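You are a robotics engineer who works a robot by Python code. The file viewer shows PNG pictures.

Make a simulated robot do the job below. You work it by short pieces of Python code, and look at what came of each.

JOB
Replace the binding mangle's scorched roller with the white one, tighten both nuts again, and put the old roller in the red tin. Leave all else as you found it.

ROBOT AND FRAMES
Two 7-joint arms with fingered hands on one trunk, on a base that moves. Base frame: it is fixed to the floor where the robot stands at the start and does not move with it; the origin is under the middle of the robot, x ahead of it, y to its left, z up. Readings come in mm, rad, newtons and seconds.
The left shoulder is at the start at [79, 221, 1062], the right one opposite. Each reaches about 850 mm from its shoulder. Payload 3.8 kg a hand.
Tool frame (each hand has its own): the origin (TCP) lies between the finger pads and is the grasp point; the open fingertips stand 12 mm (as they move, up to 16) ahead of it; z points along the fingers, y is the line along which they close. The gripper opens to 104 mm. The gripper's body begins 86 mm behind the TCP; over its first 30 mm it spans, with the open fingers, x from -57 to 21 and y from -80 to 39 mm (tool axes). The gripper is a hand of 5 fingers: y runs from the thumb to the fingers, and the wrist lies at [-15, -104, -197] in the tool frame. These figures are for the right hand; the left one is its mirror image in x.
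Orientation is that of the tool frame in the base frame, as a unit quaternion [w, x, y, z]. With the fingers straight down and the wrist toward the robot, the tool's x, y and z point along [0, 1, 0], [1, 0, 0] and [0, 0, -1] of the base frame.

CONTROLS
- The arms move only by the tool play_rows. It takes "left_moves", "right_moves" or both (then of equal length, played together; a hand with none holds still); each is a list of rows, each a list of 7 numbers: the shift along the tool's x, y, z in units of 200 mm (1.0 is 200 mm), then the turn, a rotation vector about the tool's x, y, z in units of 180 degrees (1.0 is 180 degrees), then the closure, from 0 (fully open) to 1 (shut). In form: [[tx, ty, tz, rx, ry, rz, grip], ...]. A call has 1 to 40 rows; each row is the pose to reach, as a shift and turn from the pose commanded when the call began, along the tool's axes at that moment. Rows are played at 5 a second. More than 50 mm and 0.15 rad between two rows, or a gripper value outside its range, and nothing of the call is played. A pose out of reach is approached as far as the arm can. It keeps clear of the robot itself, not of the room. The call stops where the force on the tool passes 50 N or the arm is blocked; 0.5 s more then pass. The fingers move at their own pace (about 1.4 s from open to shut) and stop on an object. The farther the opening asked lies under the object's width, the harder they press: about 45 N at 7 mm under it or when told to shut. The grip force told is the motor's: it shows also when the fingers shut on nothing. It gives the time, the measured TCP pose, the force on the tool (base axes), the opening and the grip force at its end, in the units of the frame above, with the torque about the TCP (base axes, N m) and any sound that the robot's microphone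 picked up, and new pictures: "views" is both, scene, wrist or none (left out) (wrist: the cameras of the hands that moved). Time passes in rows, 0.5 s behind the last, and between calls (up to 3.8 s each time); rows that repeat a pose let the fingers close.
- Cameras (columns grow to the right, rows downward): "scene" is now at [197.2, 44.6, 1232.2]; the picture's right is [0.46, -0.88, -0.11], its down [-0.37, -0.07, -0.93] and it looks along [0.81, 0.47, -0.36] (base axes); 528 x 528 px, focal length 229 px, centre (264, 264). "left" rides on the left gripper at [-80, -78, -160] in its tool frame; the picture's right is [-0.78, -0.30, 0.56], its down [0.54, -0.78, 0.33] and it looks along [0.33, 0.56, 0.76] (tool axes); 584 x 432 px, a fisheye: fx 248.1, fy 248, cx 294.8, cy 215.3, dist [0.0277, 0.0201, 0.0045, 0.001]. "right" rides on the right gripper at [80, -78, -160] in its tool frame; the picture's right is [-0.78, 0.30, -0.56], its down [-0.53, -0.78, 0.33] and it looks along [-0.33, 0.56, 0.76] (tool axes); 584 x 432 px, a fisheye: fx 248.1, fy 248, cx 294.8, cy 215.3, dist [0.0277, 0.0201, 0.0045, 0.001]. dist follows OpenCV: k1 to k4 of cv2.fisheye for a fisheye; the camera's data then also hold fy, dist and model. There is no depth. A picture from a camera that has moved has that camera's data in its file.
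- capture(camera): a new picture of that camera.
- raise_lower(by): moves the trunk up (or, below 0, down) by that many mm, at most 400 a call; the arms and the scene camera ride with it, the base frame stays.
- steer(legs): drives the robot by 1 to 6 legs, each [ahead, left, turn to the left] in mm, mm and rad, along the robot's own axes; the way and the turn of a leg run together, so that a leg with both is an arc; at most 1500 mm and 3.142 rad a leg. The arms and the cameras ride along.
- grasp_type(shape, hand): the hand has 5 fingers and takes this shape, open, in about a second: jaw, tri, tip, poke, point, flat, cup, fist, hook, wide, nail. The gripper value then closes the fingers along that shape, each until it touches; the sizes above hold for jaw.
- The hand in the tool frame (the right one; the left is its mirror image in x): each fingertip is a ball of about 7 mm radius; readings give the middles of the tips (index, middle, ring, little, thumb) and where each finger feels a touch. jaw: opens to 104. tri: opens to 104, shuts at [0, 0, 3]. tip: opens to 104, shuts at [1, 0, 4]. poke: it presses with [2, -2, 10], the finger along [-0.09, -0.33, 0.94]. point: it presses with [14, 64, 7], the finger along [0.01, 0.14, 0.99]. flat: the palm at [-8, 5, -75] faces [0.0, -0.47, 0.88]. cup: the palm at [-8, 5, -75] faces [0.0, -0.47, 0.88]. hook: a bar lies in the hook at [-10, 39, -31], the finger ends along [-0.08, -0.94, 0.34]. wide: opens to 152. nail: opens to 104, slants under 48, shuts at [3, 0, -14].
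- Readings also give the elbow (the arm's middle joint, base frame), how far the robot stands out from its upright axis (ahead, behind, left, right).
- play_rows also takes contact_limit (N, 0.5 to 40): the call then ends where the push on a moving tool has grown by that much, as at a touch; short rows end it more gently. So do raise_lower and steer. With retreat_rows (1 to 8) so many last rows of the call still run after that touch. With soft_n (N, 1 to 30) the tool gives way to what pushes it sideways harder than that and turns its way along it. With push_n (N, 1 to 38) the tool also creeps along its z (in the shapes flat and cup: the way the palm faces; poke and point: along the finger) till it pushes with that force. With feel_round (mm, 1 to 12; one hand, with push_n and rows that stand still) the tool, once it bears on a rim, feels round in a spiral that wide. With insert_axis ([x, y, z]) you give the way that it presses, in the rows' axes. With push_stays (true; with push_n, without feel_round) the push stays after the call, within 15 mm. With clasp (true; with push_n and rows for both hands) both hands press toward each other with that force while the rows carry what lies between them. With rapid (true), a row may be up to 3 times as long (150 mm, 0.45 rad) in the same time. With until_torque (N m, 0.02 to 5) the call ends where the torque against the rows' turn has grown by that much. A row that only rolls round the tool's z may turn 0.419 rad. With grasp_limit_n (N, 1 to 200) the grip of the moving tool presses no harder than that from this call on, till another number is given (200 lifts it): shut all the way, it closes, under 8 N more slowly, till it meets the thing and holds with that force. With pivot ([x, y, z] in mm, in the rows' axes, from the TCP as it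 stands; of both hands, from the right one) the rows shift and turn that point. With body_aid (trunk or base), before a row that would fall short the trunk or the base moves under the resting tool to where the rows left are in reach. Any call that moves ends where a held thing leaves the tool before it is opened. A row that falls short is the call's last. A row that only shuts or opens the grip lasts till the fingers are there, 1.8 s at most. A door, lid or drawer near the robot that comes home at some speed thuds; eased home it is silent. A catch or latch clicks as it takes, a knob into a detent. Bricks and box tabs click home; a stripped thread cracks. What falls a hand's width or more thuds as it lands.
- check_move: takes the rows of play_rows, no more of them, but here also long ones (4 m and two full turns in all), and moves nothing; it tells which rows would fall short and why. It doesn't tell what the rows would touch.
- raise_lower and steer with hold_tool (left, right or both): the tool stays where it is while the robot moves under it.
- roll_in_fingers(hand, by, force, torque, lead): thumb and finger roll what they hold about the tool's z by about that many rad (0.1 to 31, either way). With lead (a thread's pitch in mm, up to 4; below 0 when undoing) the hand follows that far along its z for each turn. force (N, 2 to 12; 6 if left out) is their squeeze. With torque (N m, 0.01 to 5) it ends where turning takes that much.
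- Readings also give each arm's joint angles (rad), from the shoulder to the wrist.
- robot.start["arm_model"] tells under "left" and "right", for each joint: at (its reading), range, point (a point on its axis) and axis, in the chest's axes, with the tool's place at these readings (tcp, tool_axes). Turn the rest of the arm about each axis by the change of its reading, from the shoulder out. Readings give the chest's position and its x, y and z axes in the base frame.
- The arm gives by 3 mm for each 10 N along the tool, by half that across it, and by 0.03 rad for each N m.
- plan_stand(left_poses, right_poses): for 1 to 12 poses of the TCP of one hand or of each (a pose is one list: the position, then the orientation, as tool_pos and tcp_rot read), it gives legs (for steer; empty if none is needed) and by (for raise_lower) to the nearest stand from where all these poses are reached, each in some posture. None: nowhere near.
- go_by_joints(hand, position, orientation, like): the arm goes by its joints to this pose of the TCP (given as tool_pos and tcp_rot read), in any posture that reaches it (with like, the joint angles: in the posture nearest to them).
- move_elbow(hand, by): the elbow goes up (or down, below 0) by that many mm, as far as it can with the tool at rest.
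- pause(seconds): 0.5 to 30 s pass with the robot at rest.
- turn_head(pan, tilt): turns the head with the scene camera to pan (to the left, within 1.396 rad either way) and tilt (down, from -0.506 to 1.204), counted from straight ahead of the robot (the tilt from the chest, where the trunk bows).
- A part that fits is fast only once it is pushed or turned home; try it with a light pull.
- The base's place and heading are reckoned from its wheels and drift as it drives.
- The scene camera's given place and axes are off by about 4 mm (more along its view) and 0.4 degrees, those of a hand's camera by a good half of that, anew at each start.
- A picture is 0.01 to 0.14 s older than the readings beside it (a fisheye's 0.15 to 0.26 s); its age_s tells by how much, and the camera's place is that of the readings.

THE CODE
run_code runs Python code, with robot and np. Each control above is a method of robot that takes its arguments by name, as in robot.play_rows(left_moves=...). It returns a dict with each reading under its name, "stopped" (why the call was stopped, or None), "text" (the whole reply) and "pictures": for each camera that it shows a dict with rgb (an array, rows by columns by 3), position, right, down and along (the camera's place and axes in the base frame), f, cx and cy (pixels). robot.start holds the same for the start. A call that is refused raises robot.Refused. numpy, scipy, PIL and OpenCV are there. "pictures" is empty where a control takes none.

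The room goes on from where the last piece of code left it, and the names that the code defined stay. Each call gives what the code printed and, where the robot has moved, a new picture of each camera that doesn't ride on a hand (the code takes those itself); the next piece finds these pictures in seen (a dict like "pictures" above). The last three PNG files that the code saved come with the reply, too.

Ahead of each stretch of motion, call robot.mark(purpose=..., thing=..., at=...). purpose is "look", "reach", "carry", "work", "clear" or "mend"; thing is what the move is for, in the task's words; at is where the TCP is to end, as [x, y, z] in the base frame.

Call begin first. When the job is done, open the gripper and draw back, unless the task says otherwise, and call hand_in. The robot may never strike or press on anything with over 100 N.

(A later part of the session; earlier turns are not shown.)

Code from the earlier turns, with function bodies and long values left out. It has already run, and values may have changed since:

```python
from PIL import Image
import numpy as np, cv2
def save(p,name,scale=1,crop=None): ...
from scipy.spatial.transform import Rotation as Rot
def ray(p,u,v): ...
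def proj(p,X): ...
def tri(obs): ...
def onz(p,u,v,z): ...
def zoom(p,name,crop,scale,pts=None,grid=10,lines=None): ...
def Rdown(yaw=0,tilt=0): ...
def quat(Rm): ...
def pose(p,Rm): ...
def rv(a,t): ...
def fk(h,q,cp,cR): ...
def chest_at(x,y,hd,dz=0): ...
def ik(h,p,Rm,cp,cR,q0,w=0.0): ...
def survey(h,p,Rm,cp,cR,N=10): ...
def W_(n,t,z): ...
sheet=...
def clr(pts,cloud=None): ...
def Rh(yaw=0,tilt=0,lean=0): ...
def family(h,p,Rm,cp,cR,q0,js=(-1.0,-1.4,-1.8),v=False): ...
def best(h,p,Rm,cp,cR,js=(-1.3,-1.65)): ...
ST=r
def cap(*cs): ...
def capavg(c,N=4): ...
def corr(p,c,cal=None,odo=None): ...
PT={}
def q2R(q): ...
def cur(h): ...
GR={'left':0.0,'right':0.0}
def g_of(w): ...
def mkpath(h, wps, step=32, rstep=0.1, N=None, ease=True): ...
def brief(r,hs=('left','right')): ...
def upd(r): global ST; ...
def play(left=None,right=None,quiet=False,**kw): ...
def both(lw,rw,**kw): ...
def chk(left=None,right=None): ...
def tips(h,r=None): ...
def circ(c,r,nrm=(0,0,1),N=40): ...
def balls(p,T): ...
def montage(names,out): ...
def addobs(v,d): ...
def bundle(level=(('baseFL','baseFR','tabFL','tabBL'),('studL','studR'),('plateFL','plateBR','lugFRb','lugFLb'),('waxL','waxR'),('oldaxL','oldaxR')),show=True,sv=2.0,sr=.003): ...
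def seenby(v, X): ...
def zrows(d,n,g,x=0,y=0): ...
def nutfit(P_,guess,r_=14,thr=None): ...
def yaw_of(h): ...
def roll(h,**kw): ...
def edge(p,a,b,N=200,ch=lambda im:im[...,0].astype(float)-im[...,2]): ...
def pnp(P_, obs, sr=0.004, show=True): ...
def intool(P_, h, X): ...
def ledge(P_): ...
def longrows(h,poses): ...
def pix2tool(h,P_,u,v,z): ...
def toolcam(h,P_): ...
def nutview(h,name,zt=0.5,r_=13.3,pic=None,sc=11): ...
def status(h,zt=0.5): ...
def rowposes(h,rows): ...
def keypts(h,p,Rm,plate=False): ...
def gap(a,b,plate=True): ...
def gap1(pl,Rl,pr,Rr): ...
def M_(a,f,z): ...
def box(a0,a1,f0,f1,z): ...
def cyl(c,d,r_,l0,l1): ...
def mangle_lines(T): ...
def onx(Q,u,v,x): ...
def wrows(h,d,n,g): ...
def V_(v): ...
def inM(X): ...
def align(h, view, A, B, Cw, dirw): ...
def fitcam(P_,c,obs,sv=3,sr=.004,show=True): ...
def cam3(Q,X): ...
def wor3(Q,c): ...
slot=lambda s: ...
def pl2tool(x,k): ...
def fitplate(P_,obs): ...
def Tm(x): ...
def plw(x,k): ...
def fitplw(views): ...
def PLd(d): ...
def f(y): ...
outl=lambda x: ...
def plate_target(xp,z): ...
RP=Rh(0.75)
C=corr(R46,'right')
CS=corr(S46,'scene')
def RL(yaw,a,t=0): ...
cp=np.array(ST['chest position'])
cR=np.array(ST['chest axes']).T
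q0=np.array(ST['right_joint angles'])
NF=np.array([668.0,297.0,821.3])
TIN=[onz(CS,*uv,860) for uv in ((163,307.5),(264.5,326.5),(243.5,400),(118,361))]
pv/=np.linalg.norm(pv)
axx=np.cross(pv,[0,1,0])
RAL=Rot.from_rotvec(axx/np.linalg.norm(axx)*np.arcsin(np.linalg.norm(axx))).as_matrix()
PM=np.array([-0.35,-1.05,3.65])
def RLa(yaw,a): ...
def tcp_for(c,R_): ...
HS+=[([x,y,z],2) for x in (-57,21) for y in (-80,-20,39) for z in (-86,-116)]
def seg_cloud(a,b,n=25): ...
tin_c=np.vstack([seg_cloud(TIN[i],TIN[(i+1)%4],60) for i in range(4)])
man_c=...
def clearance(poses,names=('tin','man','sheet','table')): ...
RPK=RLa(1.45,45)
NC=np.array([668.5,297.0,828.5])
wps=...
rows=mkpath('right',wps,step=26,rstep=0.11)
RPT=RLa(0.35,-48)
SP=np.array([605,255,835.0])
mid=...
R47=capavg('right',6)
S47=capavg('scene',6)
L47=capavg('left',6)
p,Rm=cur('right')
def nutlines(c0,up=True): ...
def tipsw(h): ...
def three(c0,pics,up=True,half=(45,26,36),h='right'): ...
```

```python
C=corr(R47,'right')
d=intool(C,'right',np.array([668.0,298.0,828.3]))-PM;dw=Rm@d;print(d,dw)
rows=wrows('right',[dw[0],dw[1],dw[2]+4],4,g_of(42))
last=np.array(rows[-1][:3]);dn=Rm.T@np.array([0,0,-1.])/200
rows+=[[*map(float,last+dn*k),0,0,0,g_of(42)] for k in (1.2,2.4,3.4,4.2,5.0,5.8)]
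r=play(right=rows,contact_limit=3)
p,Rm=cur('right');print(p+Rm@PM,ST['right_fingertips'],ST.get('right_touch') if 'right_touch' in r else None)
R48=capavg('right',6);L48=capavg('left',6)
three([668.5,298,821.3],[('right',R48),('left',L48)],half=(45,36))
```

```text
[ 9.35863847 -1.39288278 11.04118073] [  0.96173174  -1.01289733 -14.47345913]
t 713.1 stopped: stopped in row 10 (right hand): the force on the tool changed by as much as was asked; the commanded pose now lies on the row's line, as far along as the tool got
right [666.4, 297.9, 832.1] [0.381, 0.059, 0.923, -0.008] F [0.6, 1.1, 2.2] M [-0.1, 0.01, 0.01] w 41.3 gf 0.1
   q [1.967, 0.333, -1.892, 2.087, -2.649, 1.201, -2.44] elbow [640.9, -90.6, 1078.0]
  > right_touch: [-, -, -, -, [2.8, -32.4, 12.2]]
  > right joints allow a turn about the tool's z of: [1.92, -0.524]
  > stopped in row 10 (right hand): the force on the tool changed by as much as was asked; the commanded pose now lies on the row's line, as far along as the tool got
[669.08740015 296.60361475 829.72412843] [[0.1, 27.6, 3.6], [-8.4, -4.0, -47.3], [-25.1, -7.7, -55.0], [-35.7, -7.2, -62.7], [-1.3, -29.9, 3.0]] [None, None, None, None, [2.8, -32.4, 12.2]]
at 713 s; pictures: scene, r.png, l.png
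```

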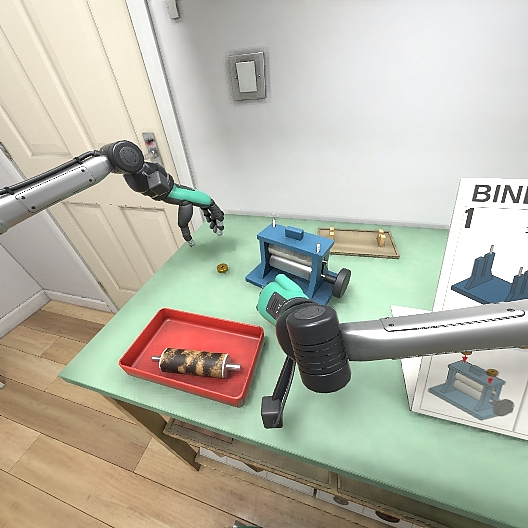

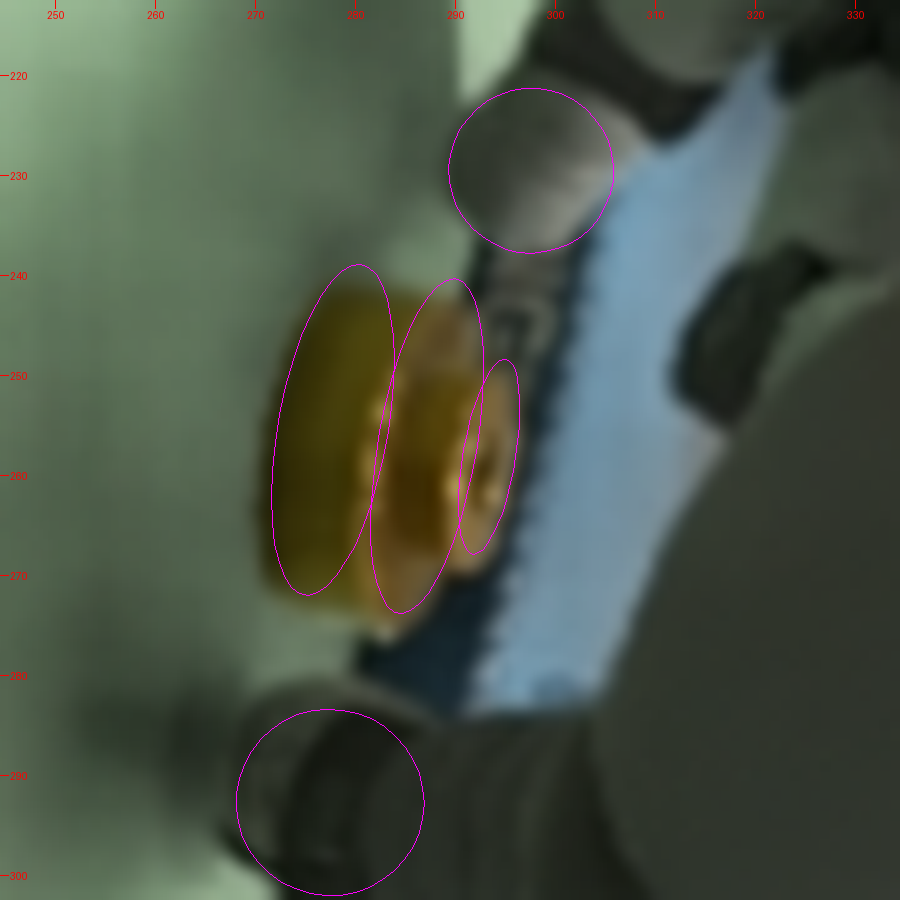

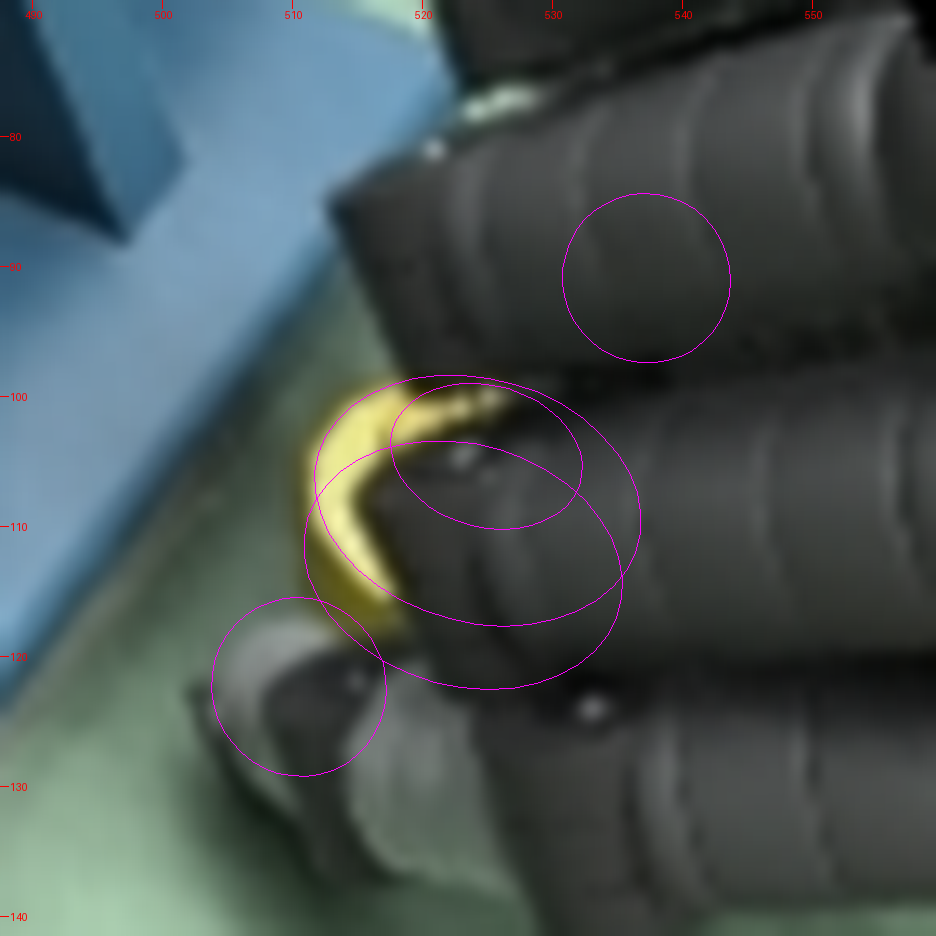

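```python
v=Rm.T@np.array([-0.6,0,-1.3])/200
rows=[[*map(float,v),0,0,0,g_of(38)]]+[[*map(float,v),0,0,0,1.0]]*3
r=play(right=rows,grasp_limit_n=6)
p,Rm=cur('right');print(p+Rm@PM,ST['right_fingertips'])
R49=capavg('right',6);L49=capavg('left',6)
three([668.5,297,821.3],[('right',R49),('left',L49)],half=(40,30))
```

```text
t 714.7 stopped: None
right [664.6, 297.1, 831.3] [0.38, 0.06, 0.923, -0.008] F [0.2, -0.2, 3.5] M [-0.02, 0.01, 0.01] w 23.5 gf 6.0
   q [1.965, 0.333, -1.895, 2.091, -2.656, 1.203, -2.435] elbow [639.4, -91.6, 1077.5]
  > left_mean force: [0.06, -0.34, -0.34]
  > right_mean force: [-0.72, -0.63, 3.11]
  > right_touch: [[1.4, 14.2, 5.2], -, -, -, [-1.4, -16.0, 5.5]]
  > right joints allow a turn about the tool's z of: [1.92, -0.524]
[667.28063231 295.80071145 828.91807648] [[1.2, 17.1, 3.6], [-8.3, -3.2, -58.2], [-25.1, -6.5, -63.7], [-35.8, -7.3, -69.4], [-2.4, -19.7, 3.8]]
at 715 s; pictures: scene, r.png, l.png
```

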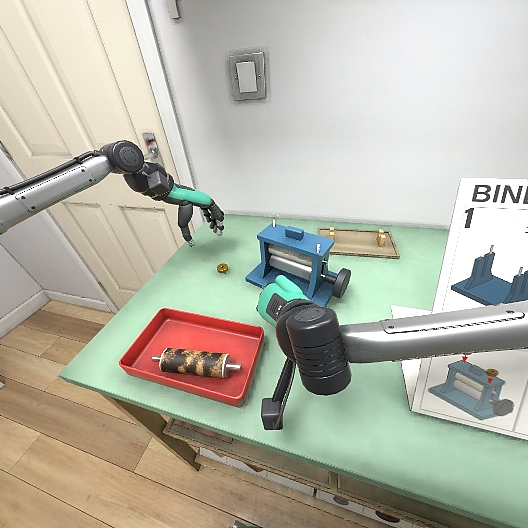

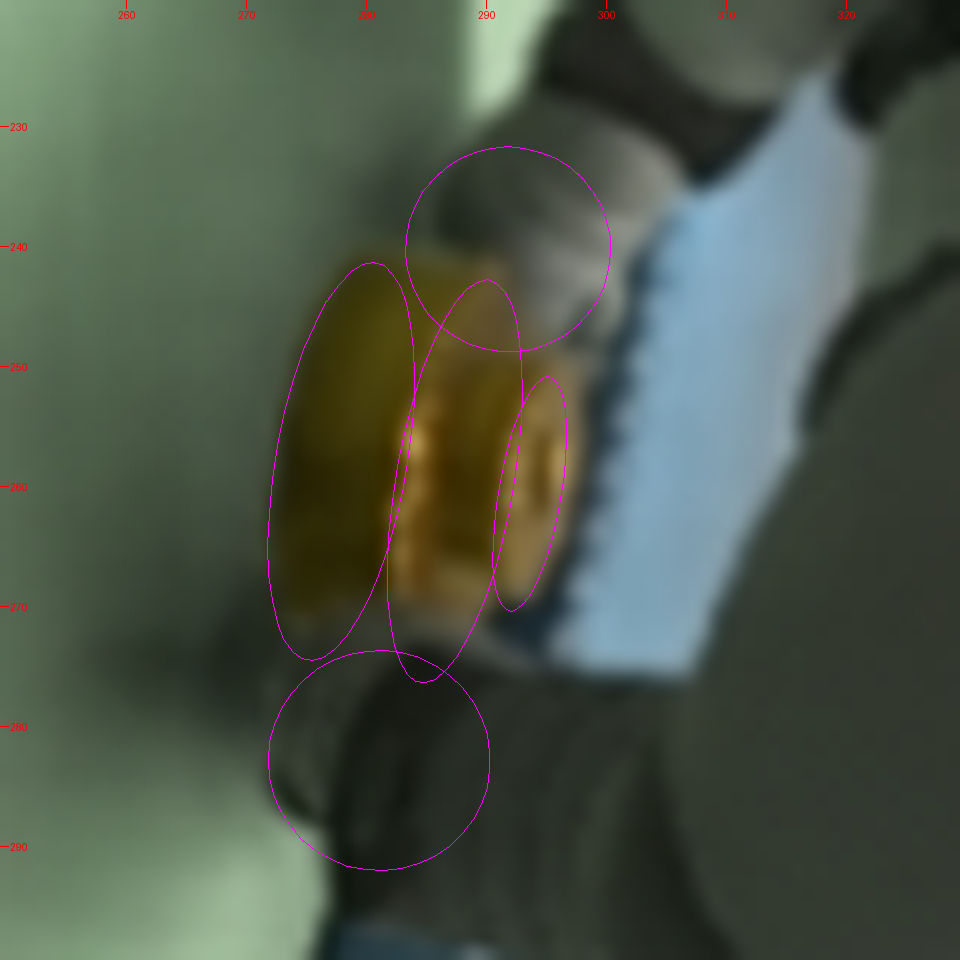

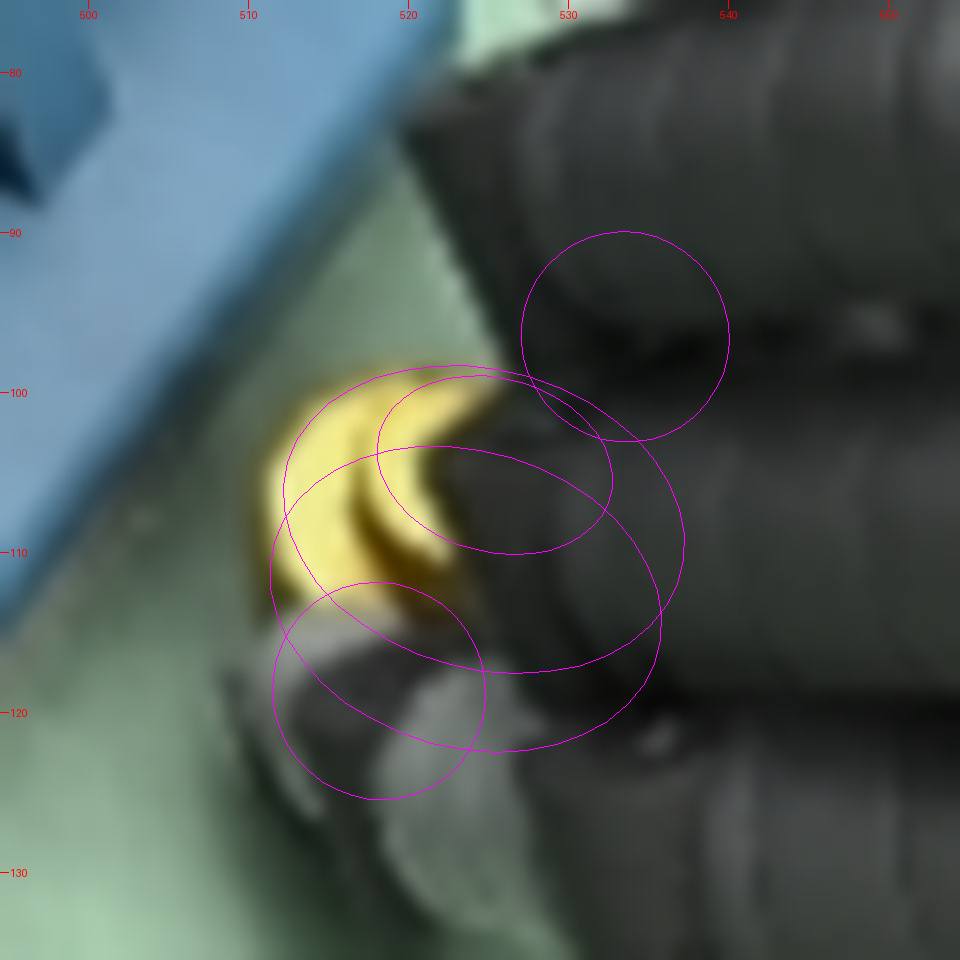

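```python
c0=p+Rm@PM
SP=np.array([605,258,835.0]);RPT=RLa(0.35,-49)
wps=[(tcp_for(c0+[-1,0,9],RPK),RPK,1.0),(tcp_for([645,286,846],RLa(1.22,28)),RLa(1.22,28),1.0),(tcp_for([615,268,850],RLa(0.8,-5)),RLa(0.8,-5),1.0),(tcp_for(SP+[0,0,12],RLa(0.45,-38)),RLa(0.45,-38),1.0),(tcp_for(SP+[0,0,8],RPT),RPT,1.0)]
rows=mkpath('right',wps,step=7,rstep=0.125);print(len(rows))
clearance(rowposes('right',rows));chk(right=rows+longrows('right',[(tcp_for(SP,RPT),RPT)]))
```

```text
24
tin [19, 21, 22, 24, 30, 40, 48, 53, 53, 52, 51, 49, 48, 48, 49, 50, 51, 53, 54, 55, 54, 53, 53, 53]
man [14, 15, 17, 19, 22, 26, 30, 33, 37, 40, 40, 36, 35, 40, 43, 41, 40, 42, 42, 41, 41, 39, 37, 35]
sheet [112, 112, 112, 112, 111, 110, 108, 104, 100, 96, 92, 87, 83, 79, 75, 71, 61, 53, 47, 41, 39, 35, 34, 33]
table [19, 22, 25, 28, 31, 34, 37, 39, 41, 43, 45, 46, 47, 47, 46, 45, 44, 42, 39, 33, 27, 22, 17, 13]
every row is in reach
right fingertips at the last pose, as now bent (base frame): [[625.0, 265.0, 834.0], [621.0, 209.0, 868.0], [623.0, 193.0, 859.0], [626.0, 181.0, 854.0], [590.0, 251.0, 832.0]]
at 715 s; pictures: scene
```

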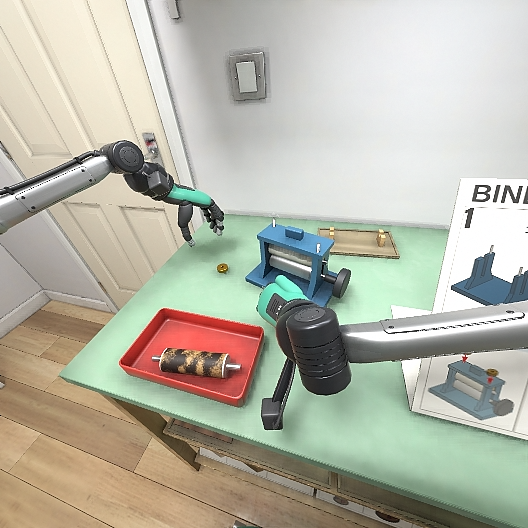

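```python
cp=np.array(ST['chest position']);cR=np.array(ST['chest axes']).T;q0=np.array(ST['right_joint angles'])
PS=rowposes('right',rows)
for i in (6,10,14,17,20,23): print(i,family('right',*PS[i],cp,cR,q0,js=(-1.3,-1.6,-1.9)))
```

```text
6 [-1.3 m0.18(j5) c84 ez934] [-1.6 m0.38(j5) c105 ez1029] [-1.9 m0.44(j4) c140 ez1127]
10 [-1.3 m0.41(j4) c92 ez964] [-1.6 m0.41(j4) c118 ez1053] [-1.9 m0.41(j4) c146 ez1143]
14 [-1.3 m0.32(j4) c104 ez972] [-1.6 m0.32(j4) c123 ez1049] [-1.9 m0.32(j4) c123 ez1126]
17 [-1.3 m0.22(j4) c99 ez962] [-1.6 m0.22(j4) c99 ez1028] [-1.9 m0.22(j4) c99 ez1095]
20 [-1.3 m0.16(j4) c86 ez950] [-1.6 m0.16(j4) c86 ez1007] [-1.9 m0.16(j4) c86 ez1066]
23 [-1.3 m0.13(j4) c79 ez937] [-1.6 m0.13(j4) c79 ez989] [-1.9 m0.07(j5) c79 ez1043]
at 715 s; pictures: none, as the robot has not moved
```

```python
robot.mark(purpose='mend',thing='right nut',at=[float(x) for x in tcp_for(SP,RPT)])
r=play(right=rows+[rows[-1]])
p,Rm=cur('right');print(p+Rm@PM,ST['right_fingertips'])
R50=capavg('right',6);L50=capavg('left',6);S50=capavg('scene',6)
for nm,P_,hf in (('right',R50,45),('left',L50,36),('scene',S50,30)):
    Cc=corr(P_,nm);u,v=proj(Cc,p+Rm@PM).round().astype(int)
    zoom(Cc,nm[0]+'.png',(u-hf,v-hf,u+hf,v+hf),int(480/hf),lines=balls(Cc,tipsw('right')))
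```

```text
t 719.9 stopped: None
right [607.7, 254.3, 843.2] [-0.333, 0.531, 0.739, 0.246] F [-0.8, 0.0, -0.5] M [0.03, -0.01, -0.03] w 23.8 gf 2.7
   q [1.323, 0.908, -1.403, 2.379, -2.695, 0.852, -1.161] elbow [583.9, -256.7, 951.7]
  > right_touch: [[0.2, 13.0, 3.0], -, -, -, [-2.2, -13.0, 2.8]]
  > right joints allow a turn about the tool's z of: [5.236, -2.793]
[605.93496799 256.37136336 840.52761982] [[-0.6, 17.7, 4.2], [-7.4, -3.4, -53.9], [-25.3, -6.8, -60.7], [-36.0, -5.9, -67.0], [-2.4, -19.7, 3.8]]
at 720 s; pictures: scene, r.png, l.png, s.png
```

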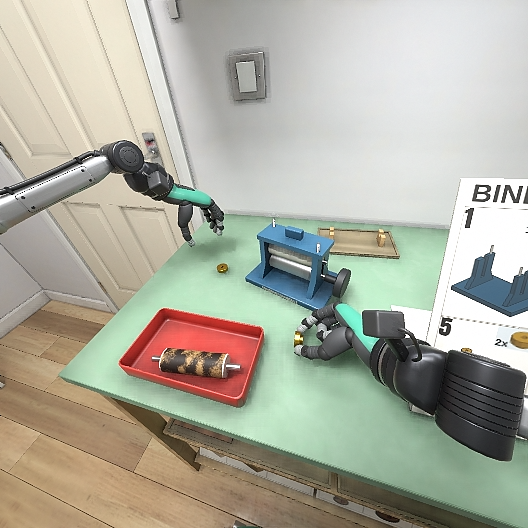

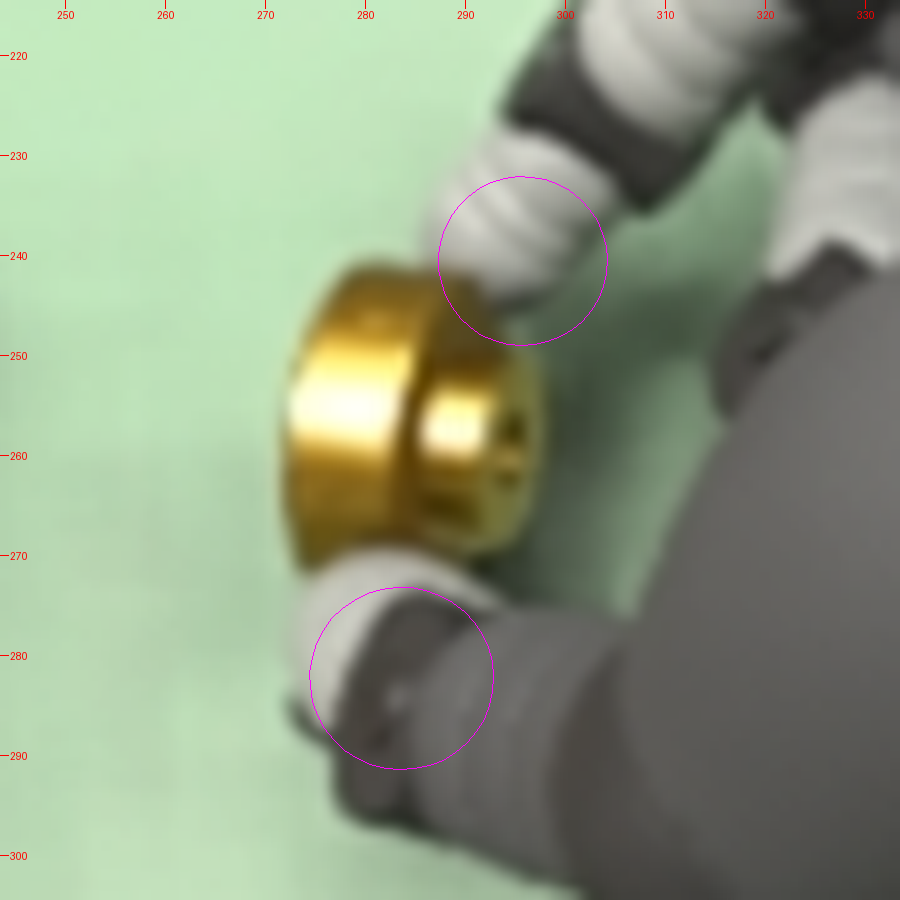

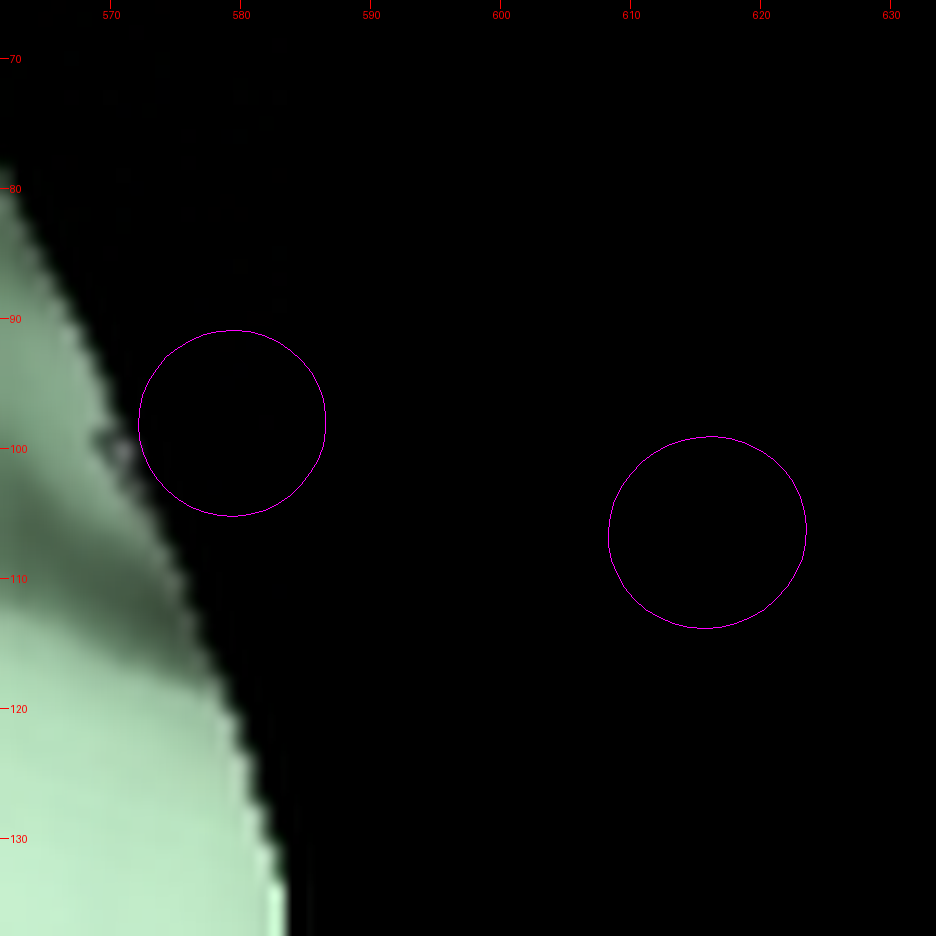

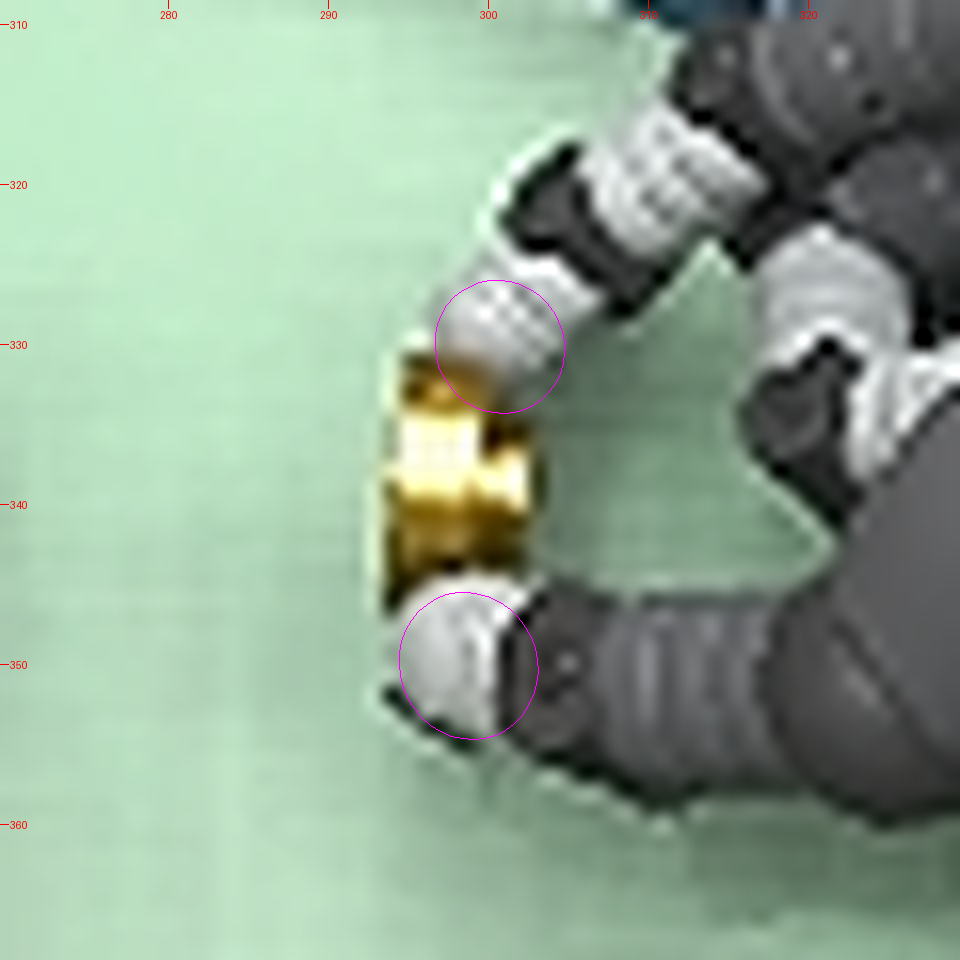

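```python
r=play(right=wrows('right',[0,0,-9],7,1.0),contact_limit=2.2)
p,Rm=cur('right');print(p+Rm@PM,ST['right_fingertips'])
def look2(name='m.png'):
    p,Rm=cur('right');out=[]
    for nm,hf in (('right',45),('scene',30)):
        P_=capavg(nm,5);out.append(P_);Cc=corr(P_,nm);u,v=proj(Cc,p+Rm@PM).round().astype(int)
        zoom(Cc,nm[0]+'.png',(u-hf,v-hf,u+hf,v+hf),360/hf)
    montage(['r.png','s.png'],name);import os;os.remove('r.png');os.remove('s.png');return out
_=look2()
```

```text
t 722.0 stopped: stopped in row 7 (right hand): the force on the tool changed by as much as was asked; the commanded pose now lies on the row's line, as far along as the tool got
right [609.1, 255.7, 836.0] [-0.332, 0.531, 0.74, 0.246] F [-1.3, 0.8, 0.3] M [-0.02, -0.01, 0.01] w 24.3 gf 2.9
   q [1.306, 0.904, -1.408, 2.367, -2.717, 0.84, -1.161] elbow [581.7, -256.5, 951.5]
  > right_touch: [[0.1, 12.9, 4.3], -, -, -, [-1.0, -13.0, 3.2]]
  > right joints allow a turn about the tool's z of: [5.236, -2.793]
  > stopped in row 7 (right hand): the force on the tool changed by as much as was asked; the commanded pose now lies on the row's line, as far along as the tool got
[607.33952635 257.76619972 833.32062484] [[-0.6, 17.7, 4.2], [-7.4, -3.4, -53.9], [-25.3, -6.8, -60.7], [-36.0, -5.9, -67.0], [-2.4, -19.7, 3.8]]
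at 722 s; pictures: scene, m.png
```

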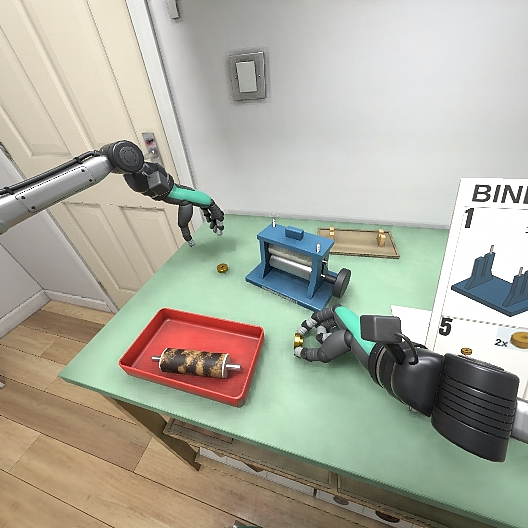

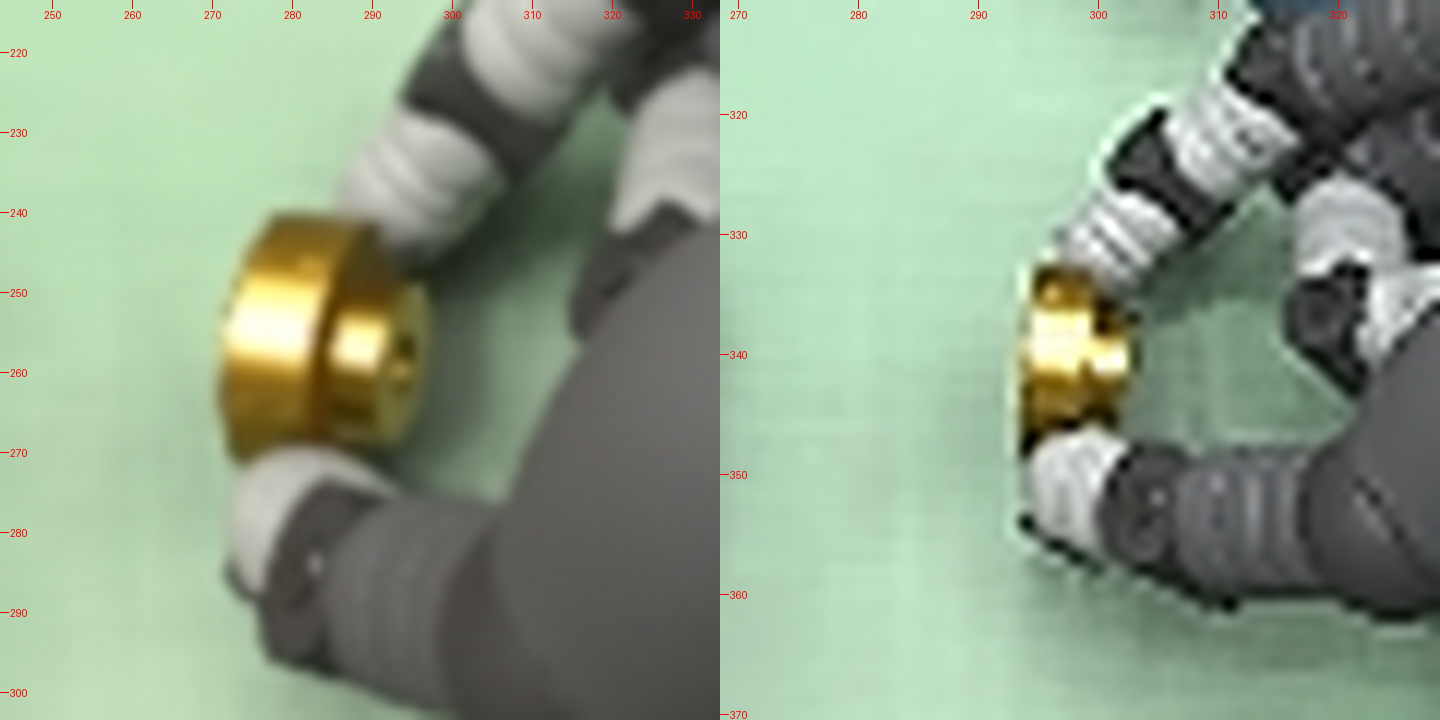

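```python
xh=np.array([np.sin(0.35),-np.cos(0.35),0])
rows=[]
for i,th in enumerate(np.radians([0,6,12,18,24,30,33])):
    d=xh*13*np.sin(th)+np.array([0,0,-13*(1-np.cos(th))-0.6])
    rows.append([*map(float,Rm.T@d/200),0,0,0,1.0])
r=play(right=rows,contact_limit=7)
p,Rm=cur('right');print(p+Rm@PM,ST['right_fingertips'])
_=look2()
```

```text
t 723.5 stopped: None
right [611.3, 250.8, 834.8] [-0.332, 0.531, 0.74, 0.246] F [0.6, -0.3, 0.7] M [0.0, 0.01, -0.02] w 24.3 gf 3.2
   q [1.299, 0.93, -1.408, 2.372, -2.716, 0.819, -1.168] elbow [578.3, -263.4, 955.5]
  > right_touch: [[0.2, 13.2, 4.6], -, -, -, [-1.2, -13.2, 2.5]]
  > right joints allow a turn about the tool's z of: [5.236, -2.618]
[609.53952635 252.86619972 832.12062484] [[-0.6, 17.7, 4.2], [-7.4, -3.4, -53.9], [-25.3, -6.8, -60.7], [-36.0, -5.9, -67.0], [-2.4, -19.7, 3.8]]
at 724 s; pictures: scene, m.png
```

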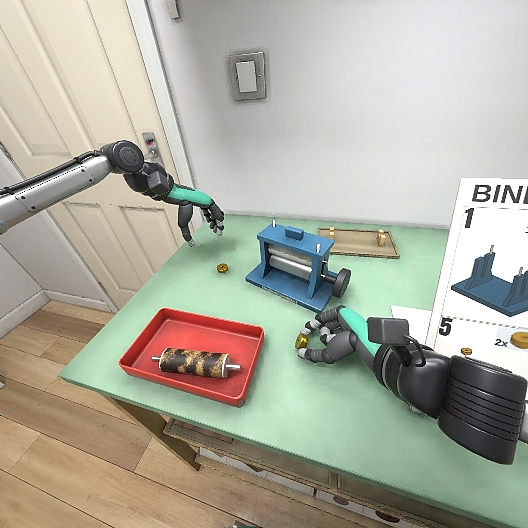

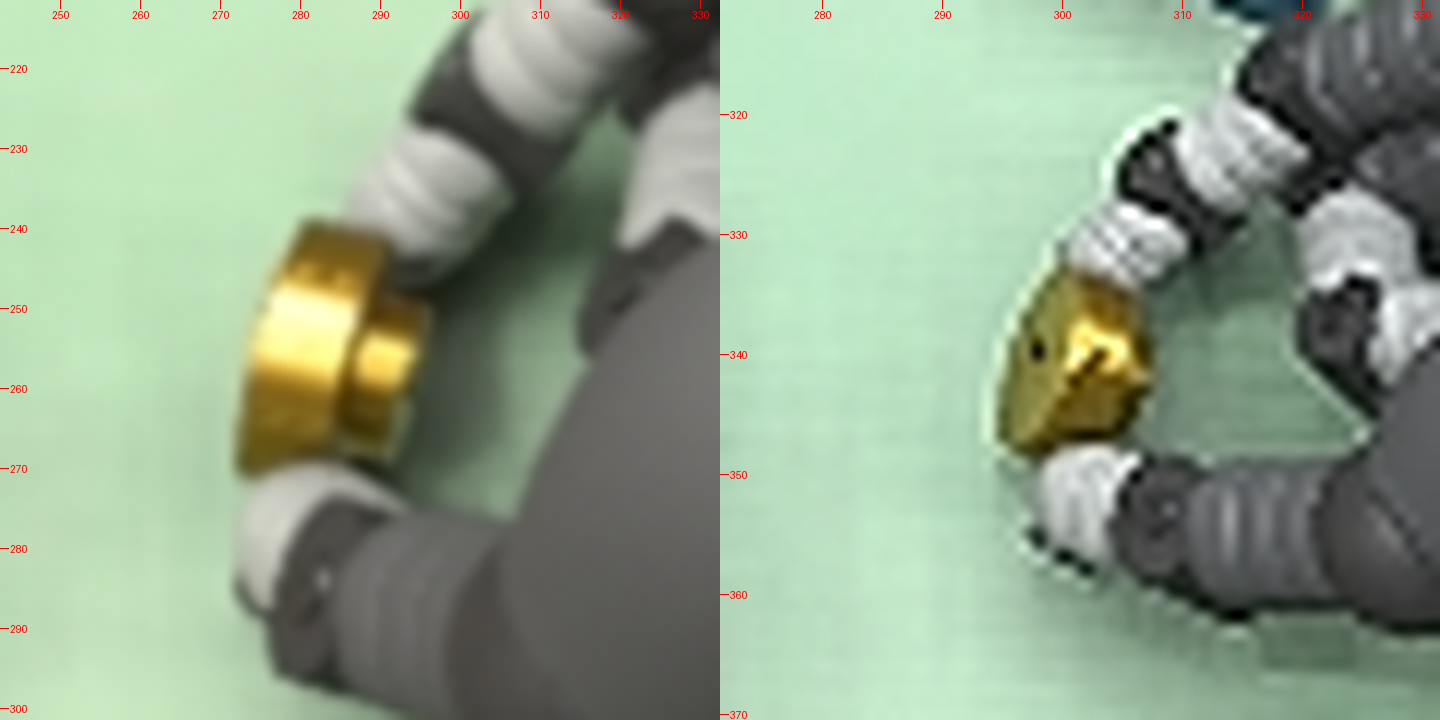

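```python
c0=p+Rm@PM
robot.mark(purpose='mend',thing='right nut',at=[613.0,243.0,885.0])
rows0=[[0,0,0,0,0,0,g_of(48)]]*2
GR['right']=g_of(48)
wps=[(p+[0,0,16],RLa(0.36,-46),g_of(50)),(np.array([612,246,872.]),RL(0.42,-22),g_of(56)),(np.array([613,243,885.]),Rh(0.5),g_of(60))]
rows=rows0+mkpath('right',wps,step=14,rstep=0.12);print(len(rows))
clearance(rowposes('right',rows))
r=play(right=rows+[rows[-1]])
R51=capavg('right',6);S51=capavg('scene',6);p,Rm=cur('right')
Image.fromarray(R51['rgb']).crop((180,160,380,360)).resize((1000,1000),Image.LANCZOS).save('r.png')
zoom(corr(S51,'scene'),'s.png',(275,315,335,375),16)
```

```text
14
tin [63, 63, 60, 59, 58, 59, 61, 64, 67, 68, 69, 70, 71, 72]
man [24, 24, 29, 36, 41, 42, 42, 43, 44, 45, 47, 48, 49, 50]
sheet [28, 28, 28, 27, 29, 32, 39, 48, 57, 67, 75, 81, 87, 90]
table [3, 3, 9, 18, 27, 38, 50, 60, 66, 70, 74, 77, 79, 80]
t 727.7 stopped: None
right [613.2, 241.7, 884.6] [-0.002, 0.511, 0.859, 0.0] F [0.0, 0.2, 0.0] M [0.01, -0.02, -0.01] w 58.8 gf 0.1
   q [1.838, 0.48, -1.47, 2.19, -2.15, 1.6, -1.662] elbow [640.4, -130.2, 1053.0]
  > right joints allow a turn about the tool's z of: [5.411, -1.047]
at 728 s; pictures: scene, r.png, s.png
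```

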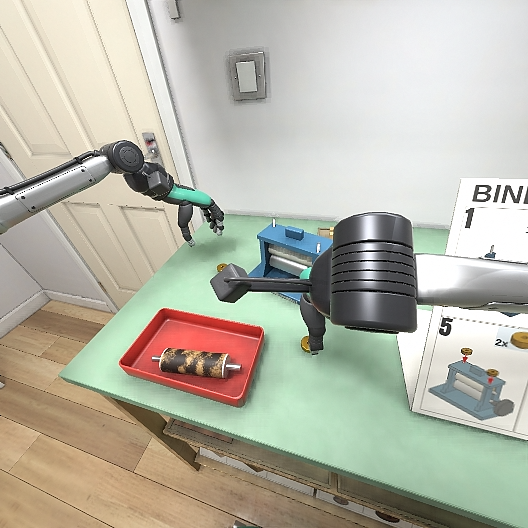

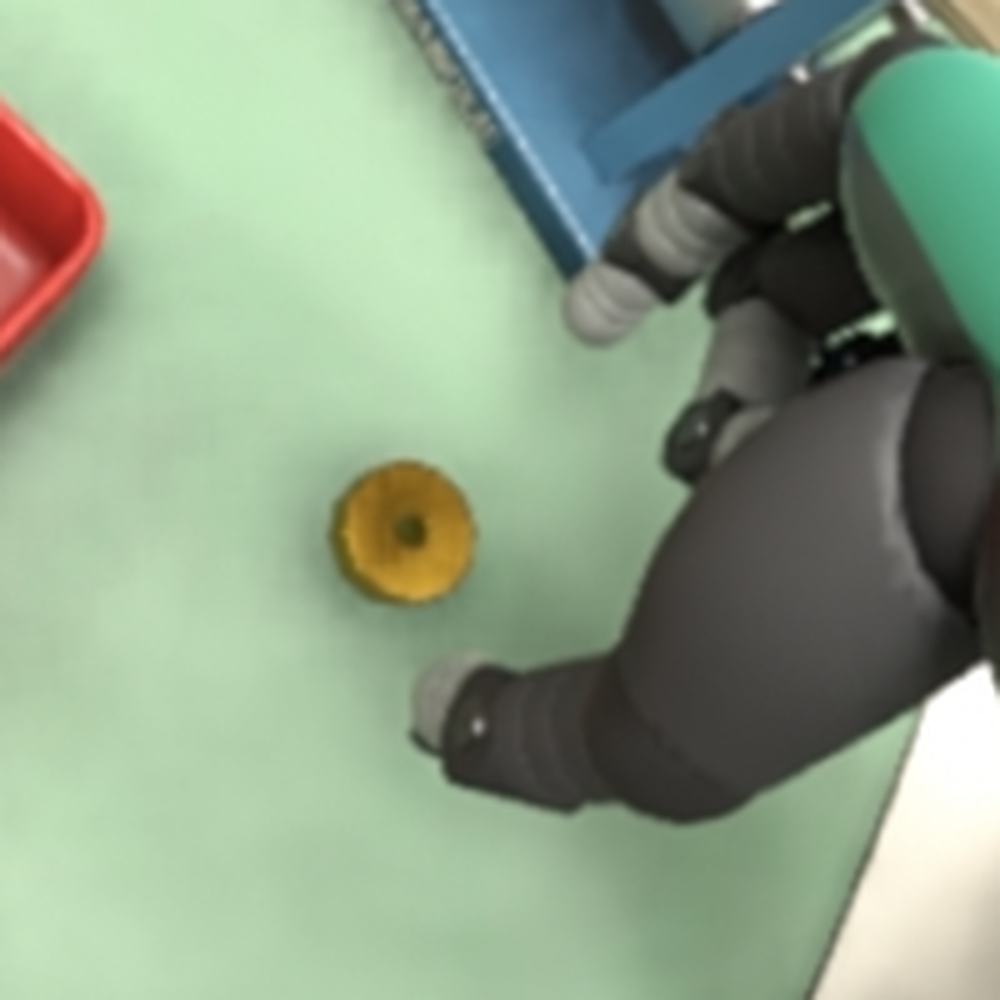

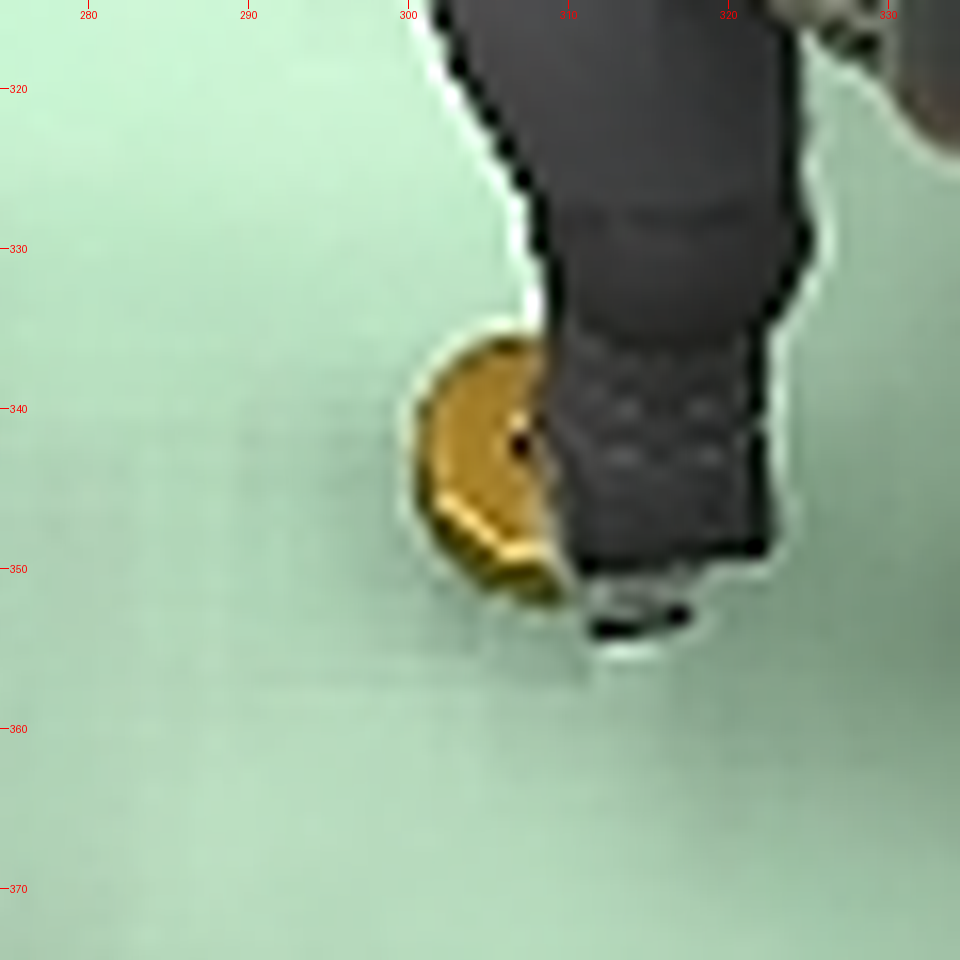

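```python
robot.mark(purpose='reach',thing='right nut',at=[613.0,243.0,833.0])
r=upd(robot.grasp_type(shape='tri',hand='right'));GR['right']=0.0;brief(r,['right']);print(ST['right_fingertips'])
R52=capavg('right',6);p,Rm=cur('right');C=corr(R52,'right')
a=onz(C,261.5,265.7,834.5);print(a,intool(C,'right',a))
zoom(C,'r.png',(235,240,290,292),18,lines=nutlines(a-[0,0,13],up=False))
```

```text
t 728.6 stopped: None
right [613.5, 241.6, 884.6] [-0.003, 0.511, 0.859, 0.0] F [-0.3, 0.4, 0.2] M [0.0, 0.05, -0.01] w 99.9 gf 0.1
   q [1.836, 0.482, -1.47, 2.192, -2.15, 1.6, -1.662] elbow [642.7, -131.9, 1052.9]
[[7.9, 58.2, 3.3], [-9.3, 54.4, 4.0], [-25.1, -7.6, -56.6], [-37.2, -9.5, -61.8], [0.0, -58.4, 1.6]]
[613.4 242.9 834.5] [-0.69482404  0.90030243 49.3966276 ]
at 729 s; pictures: scene, r.png
```

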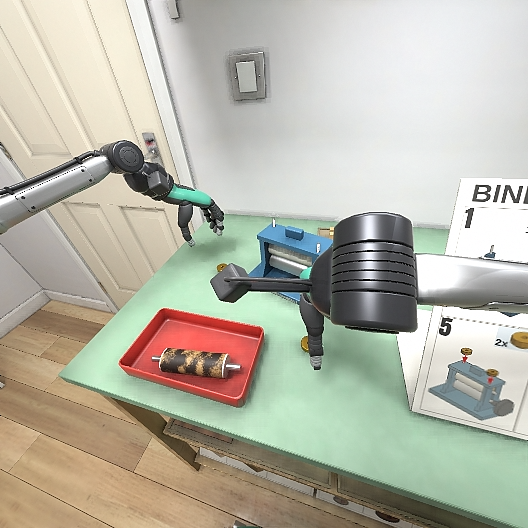

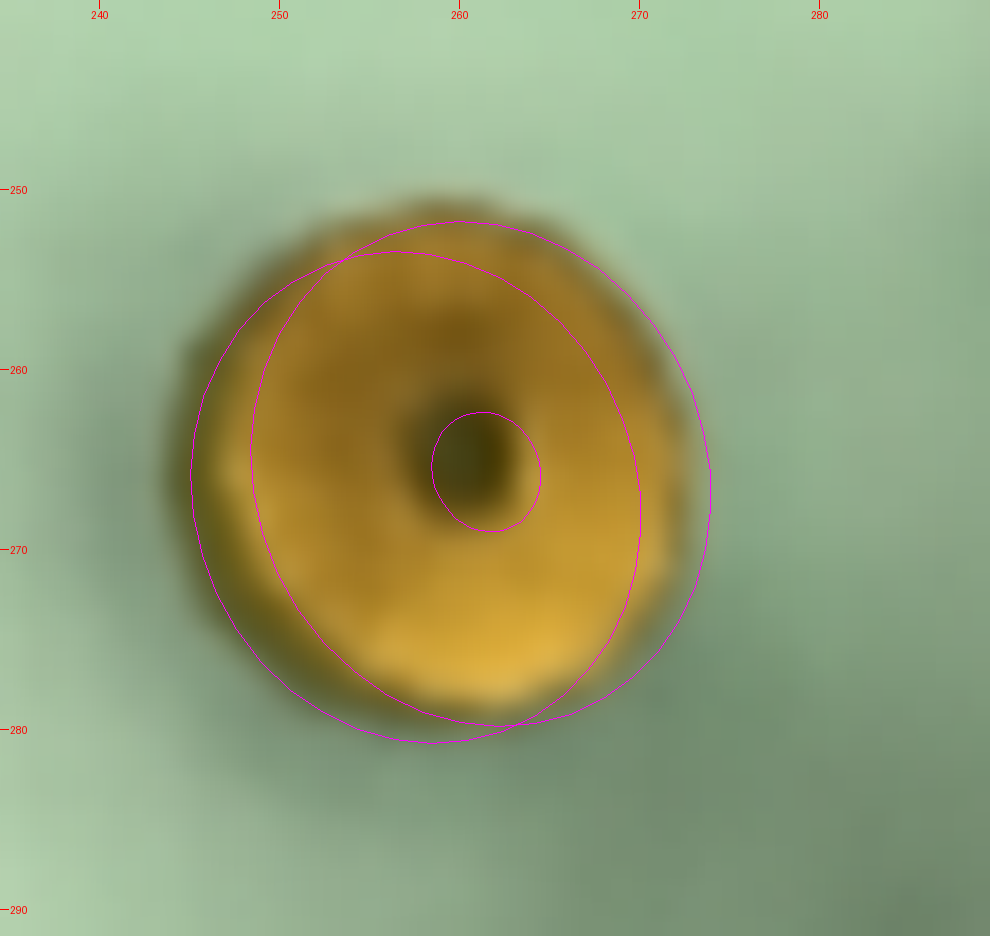

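```python
t=pix2tool('right',R52,260.0,264.9,p[2]-834.5);print(t)
tgt=p+Rm@(t-[-0.4,0.0,0]);tgt[2]=835.5
RQ=Rh(0.5)
rows=mkpath('right',[(tgt+[0,0,14],RQ,g_of(46)),(tgt,RQ,g_of(42))],step=9)
r=play(right=rows+[rows[-1]],contact_limit=4)
print(ST['right_fingertips'])
def tview(h,name,zt,c=(0,0),N=6,sc=11):
    P_=capavg(h,N);Q=toolcam(h,P_);u,v=proj(Q,[0,0,0]).round().astype(int)
    T_=[np.array(ST[h+'_fingertips'][i]) for i in ((0,1,4) if ST[h+'_shape']=='tri' else (0,4))]
    c=np.array([c[0],c[1],zt])
    zoom(Q,name,(u-45,v-48,u+50,v+50),sc,lines=balls(Q,T_)+[circ(c,13.4),circ(c+[0,0,8],13.4)],pts=[c]);return P_
P=tview('right','n.png',cur('right')[0][2]-834.5,(-0.4,0))
```

```text
[ 0.8  1.1 50.1]
t 731.2 stopped: None
right [613.3, 244.2, 835.1] [0.002, 0.511, 0.859, -0.002] F [-0.3, -0.6, 0.3] M [0.01, -0.01, 0.0] w 41.7 gf 0.0
   q [1.772, 0.473, -1.569, 2.185, -2.274, 1.548, -1.625] elbow [642.7, -129.0, 1034.1]
  > right joints allow a turn about the tool's z of: [5.411, -1.047]
[[9.3, 28.0, 3.5], [-8.9, 27.7, 4.1], [-25.1, -7.5, -54.5], [-36.0, -8.1, -61.8], [-0.2, -28.7, 2.3]]
at 731 s; pictures: scene, n.png
```

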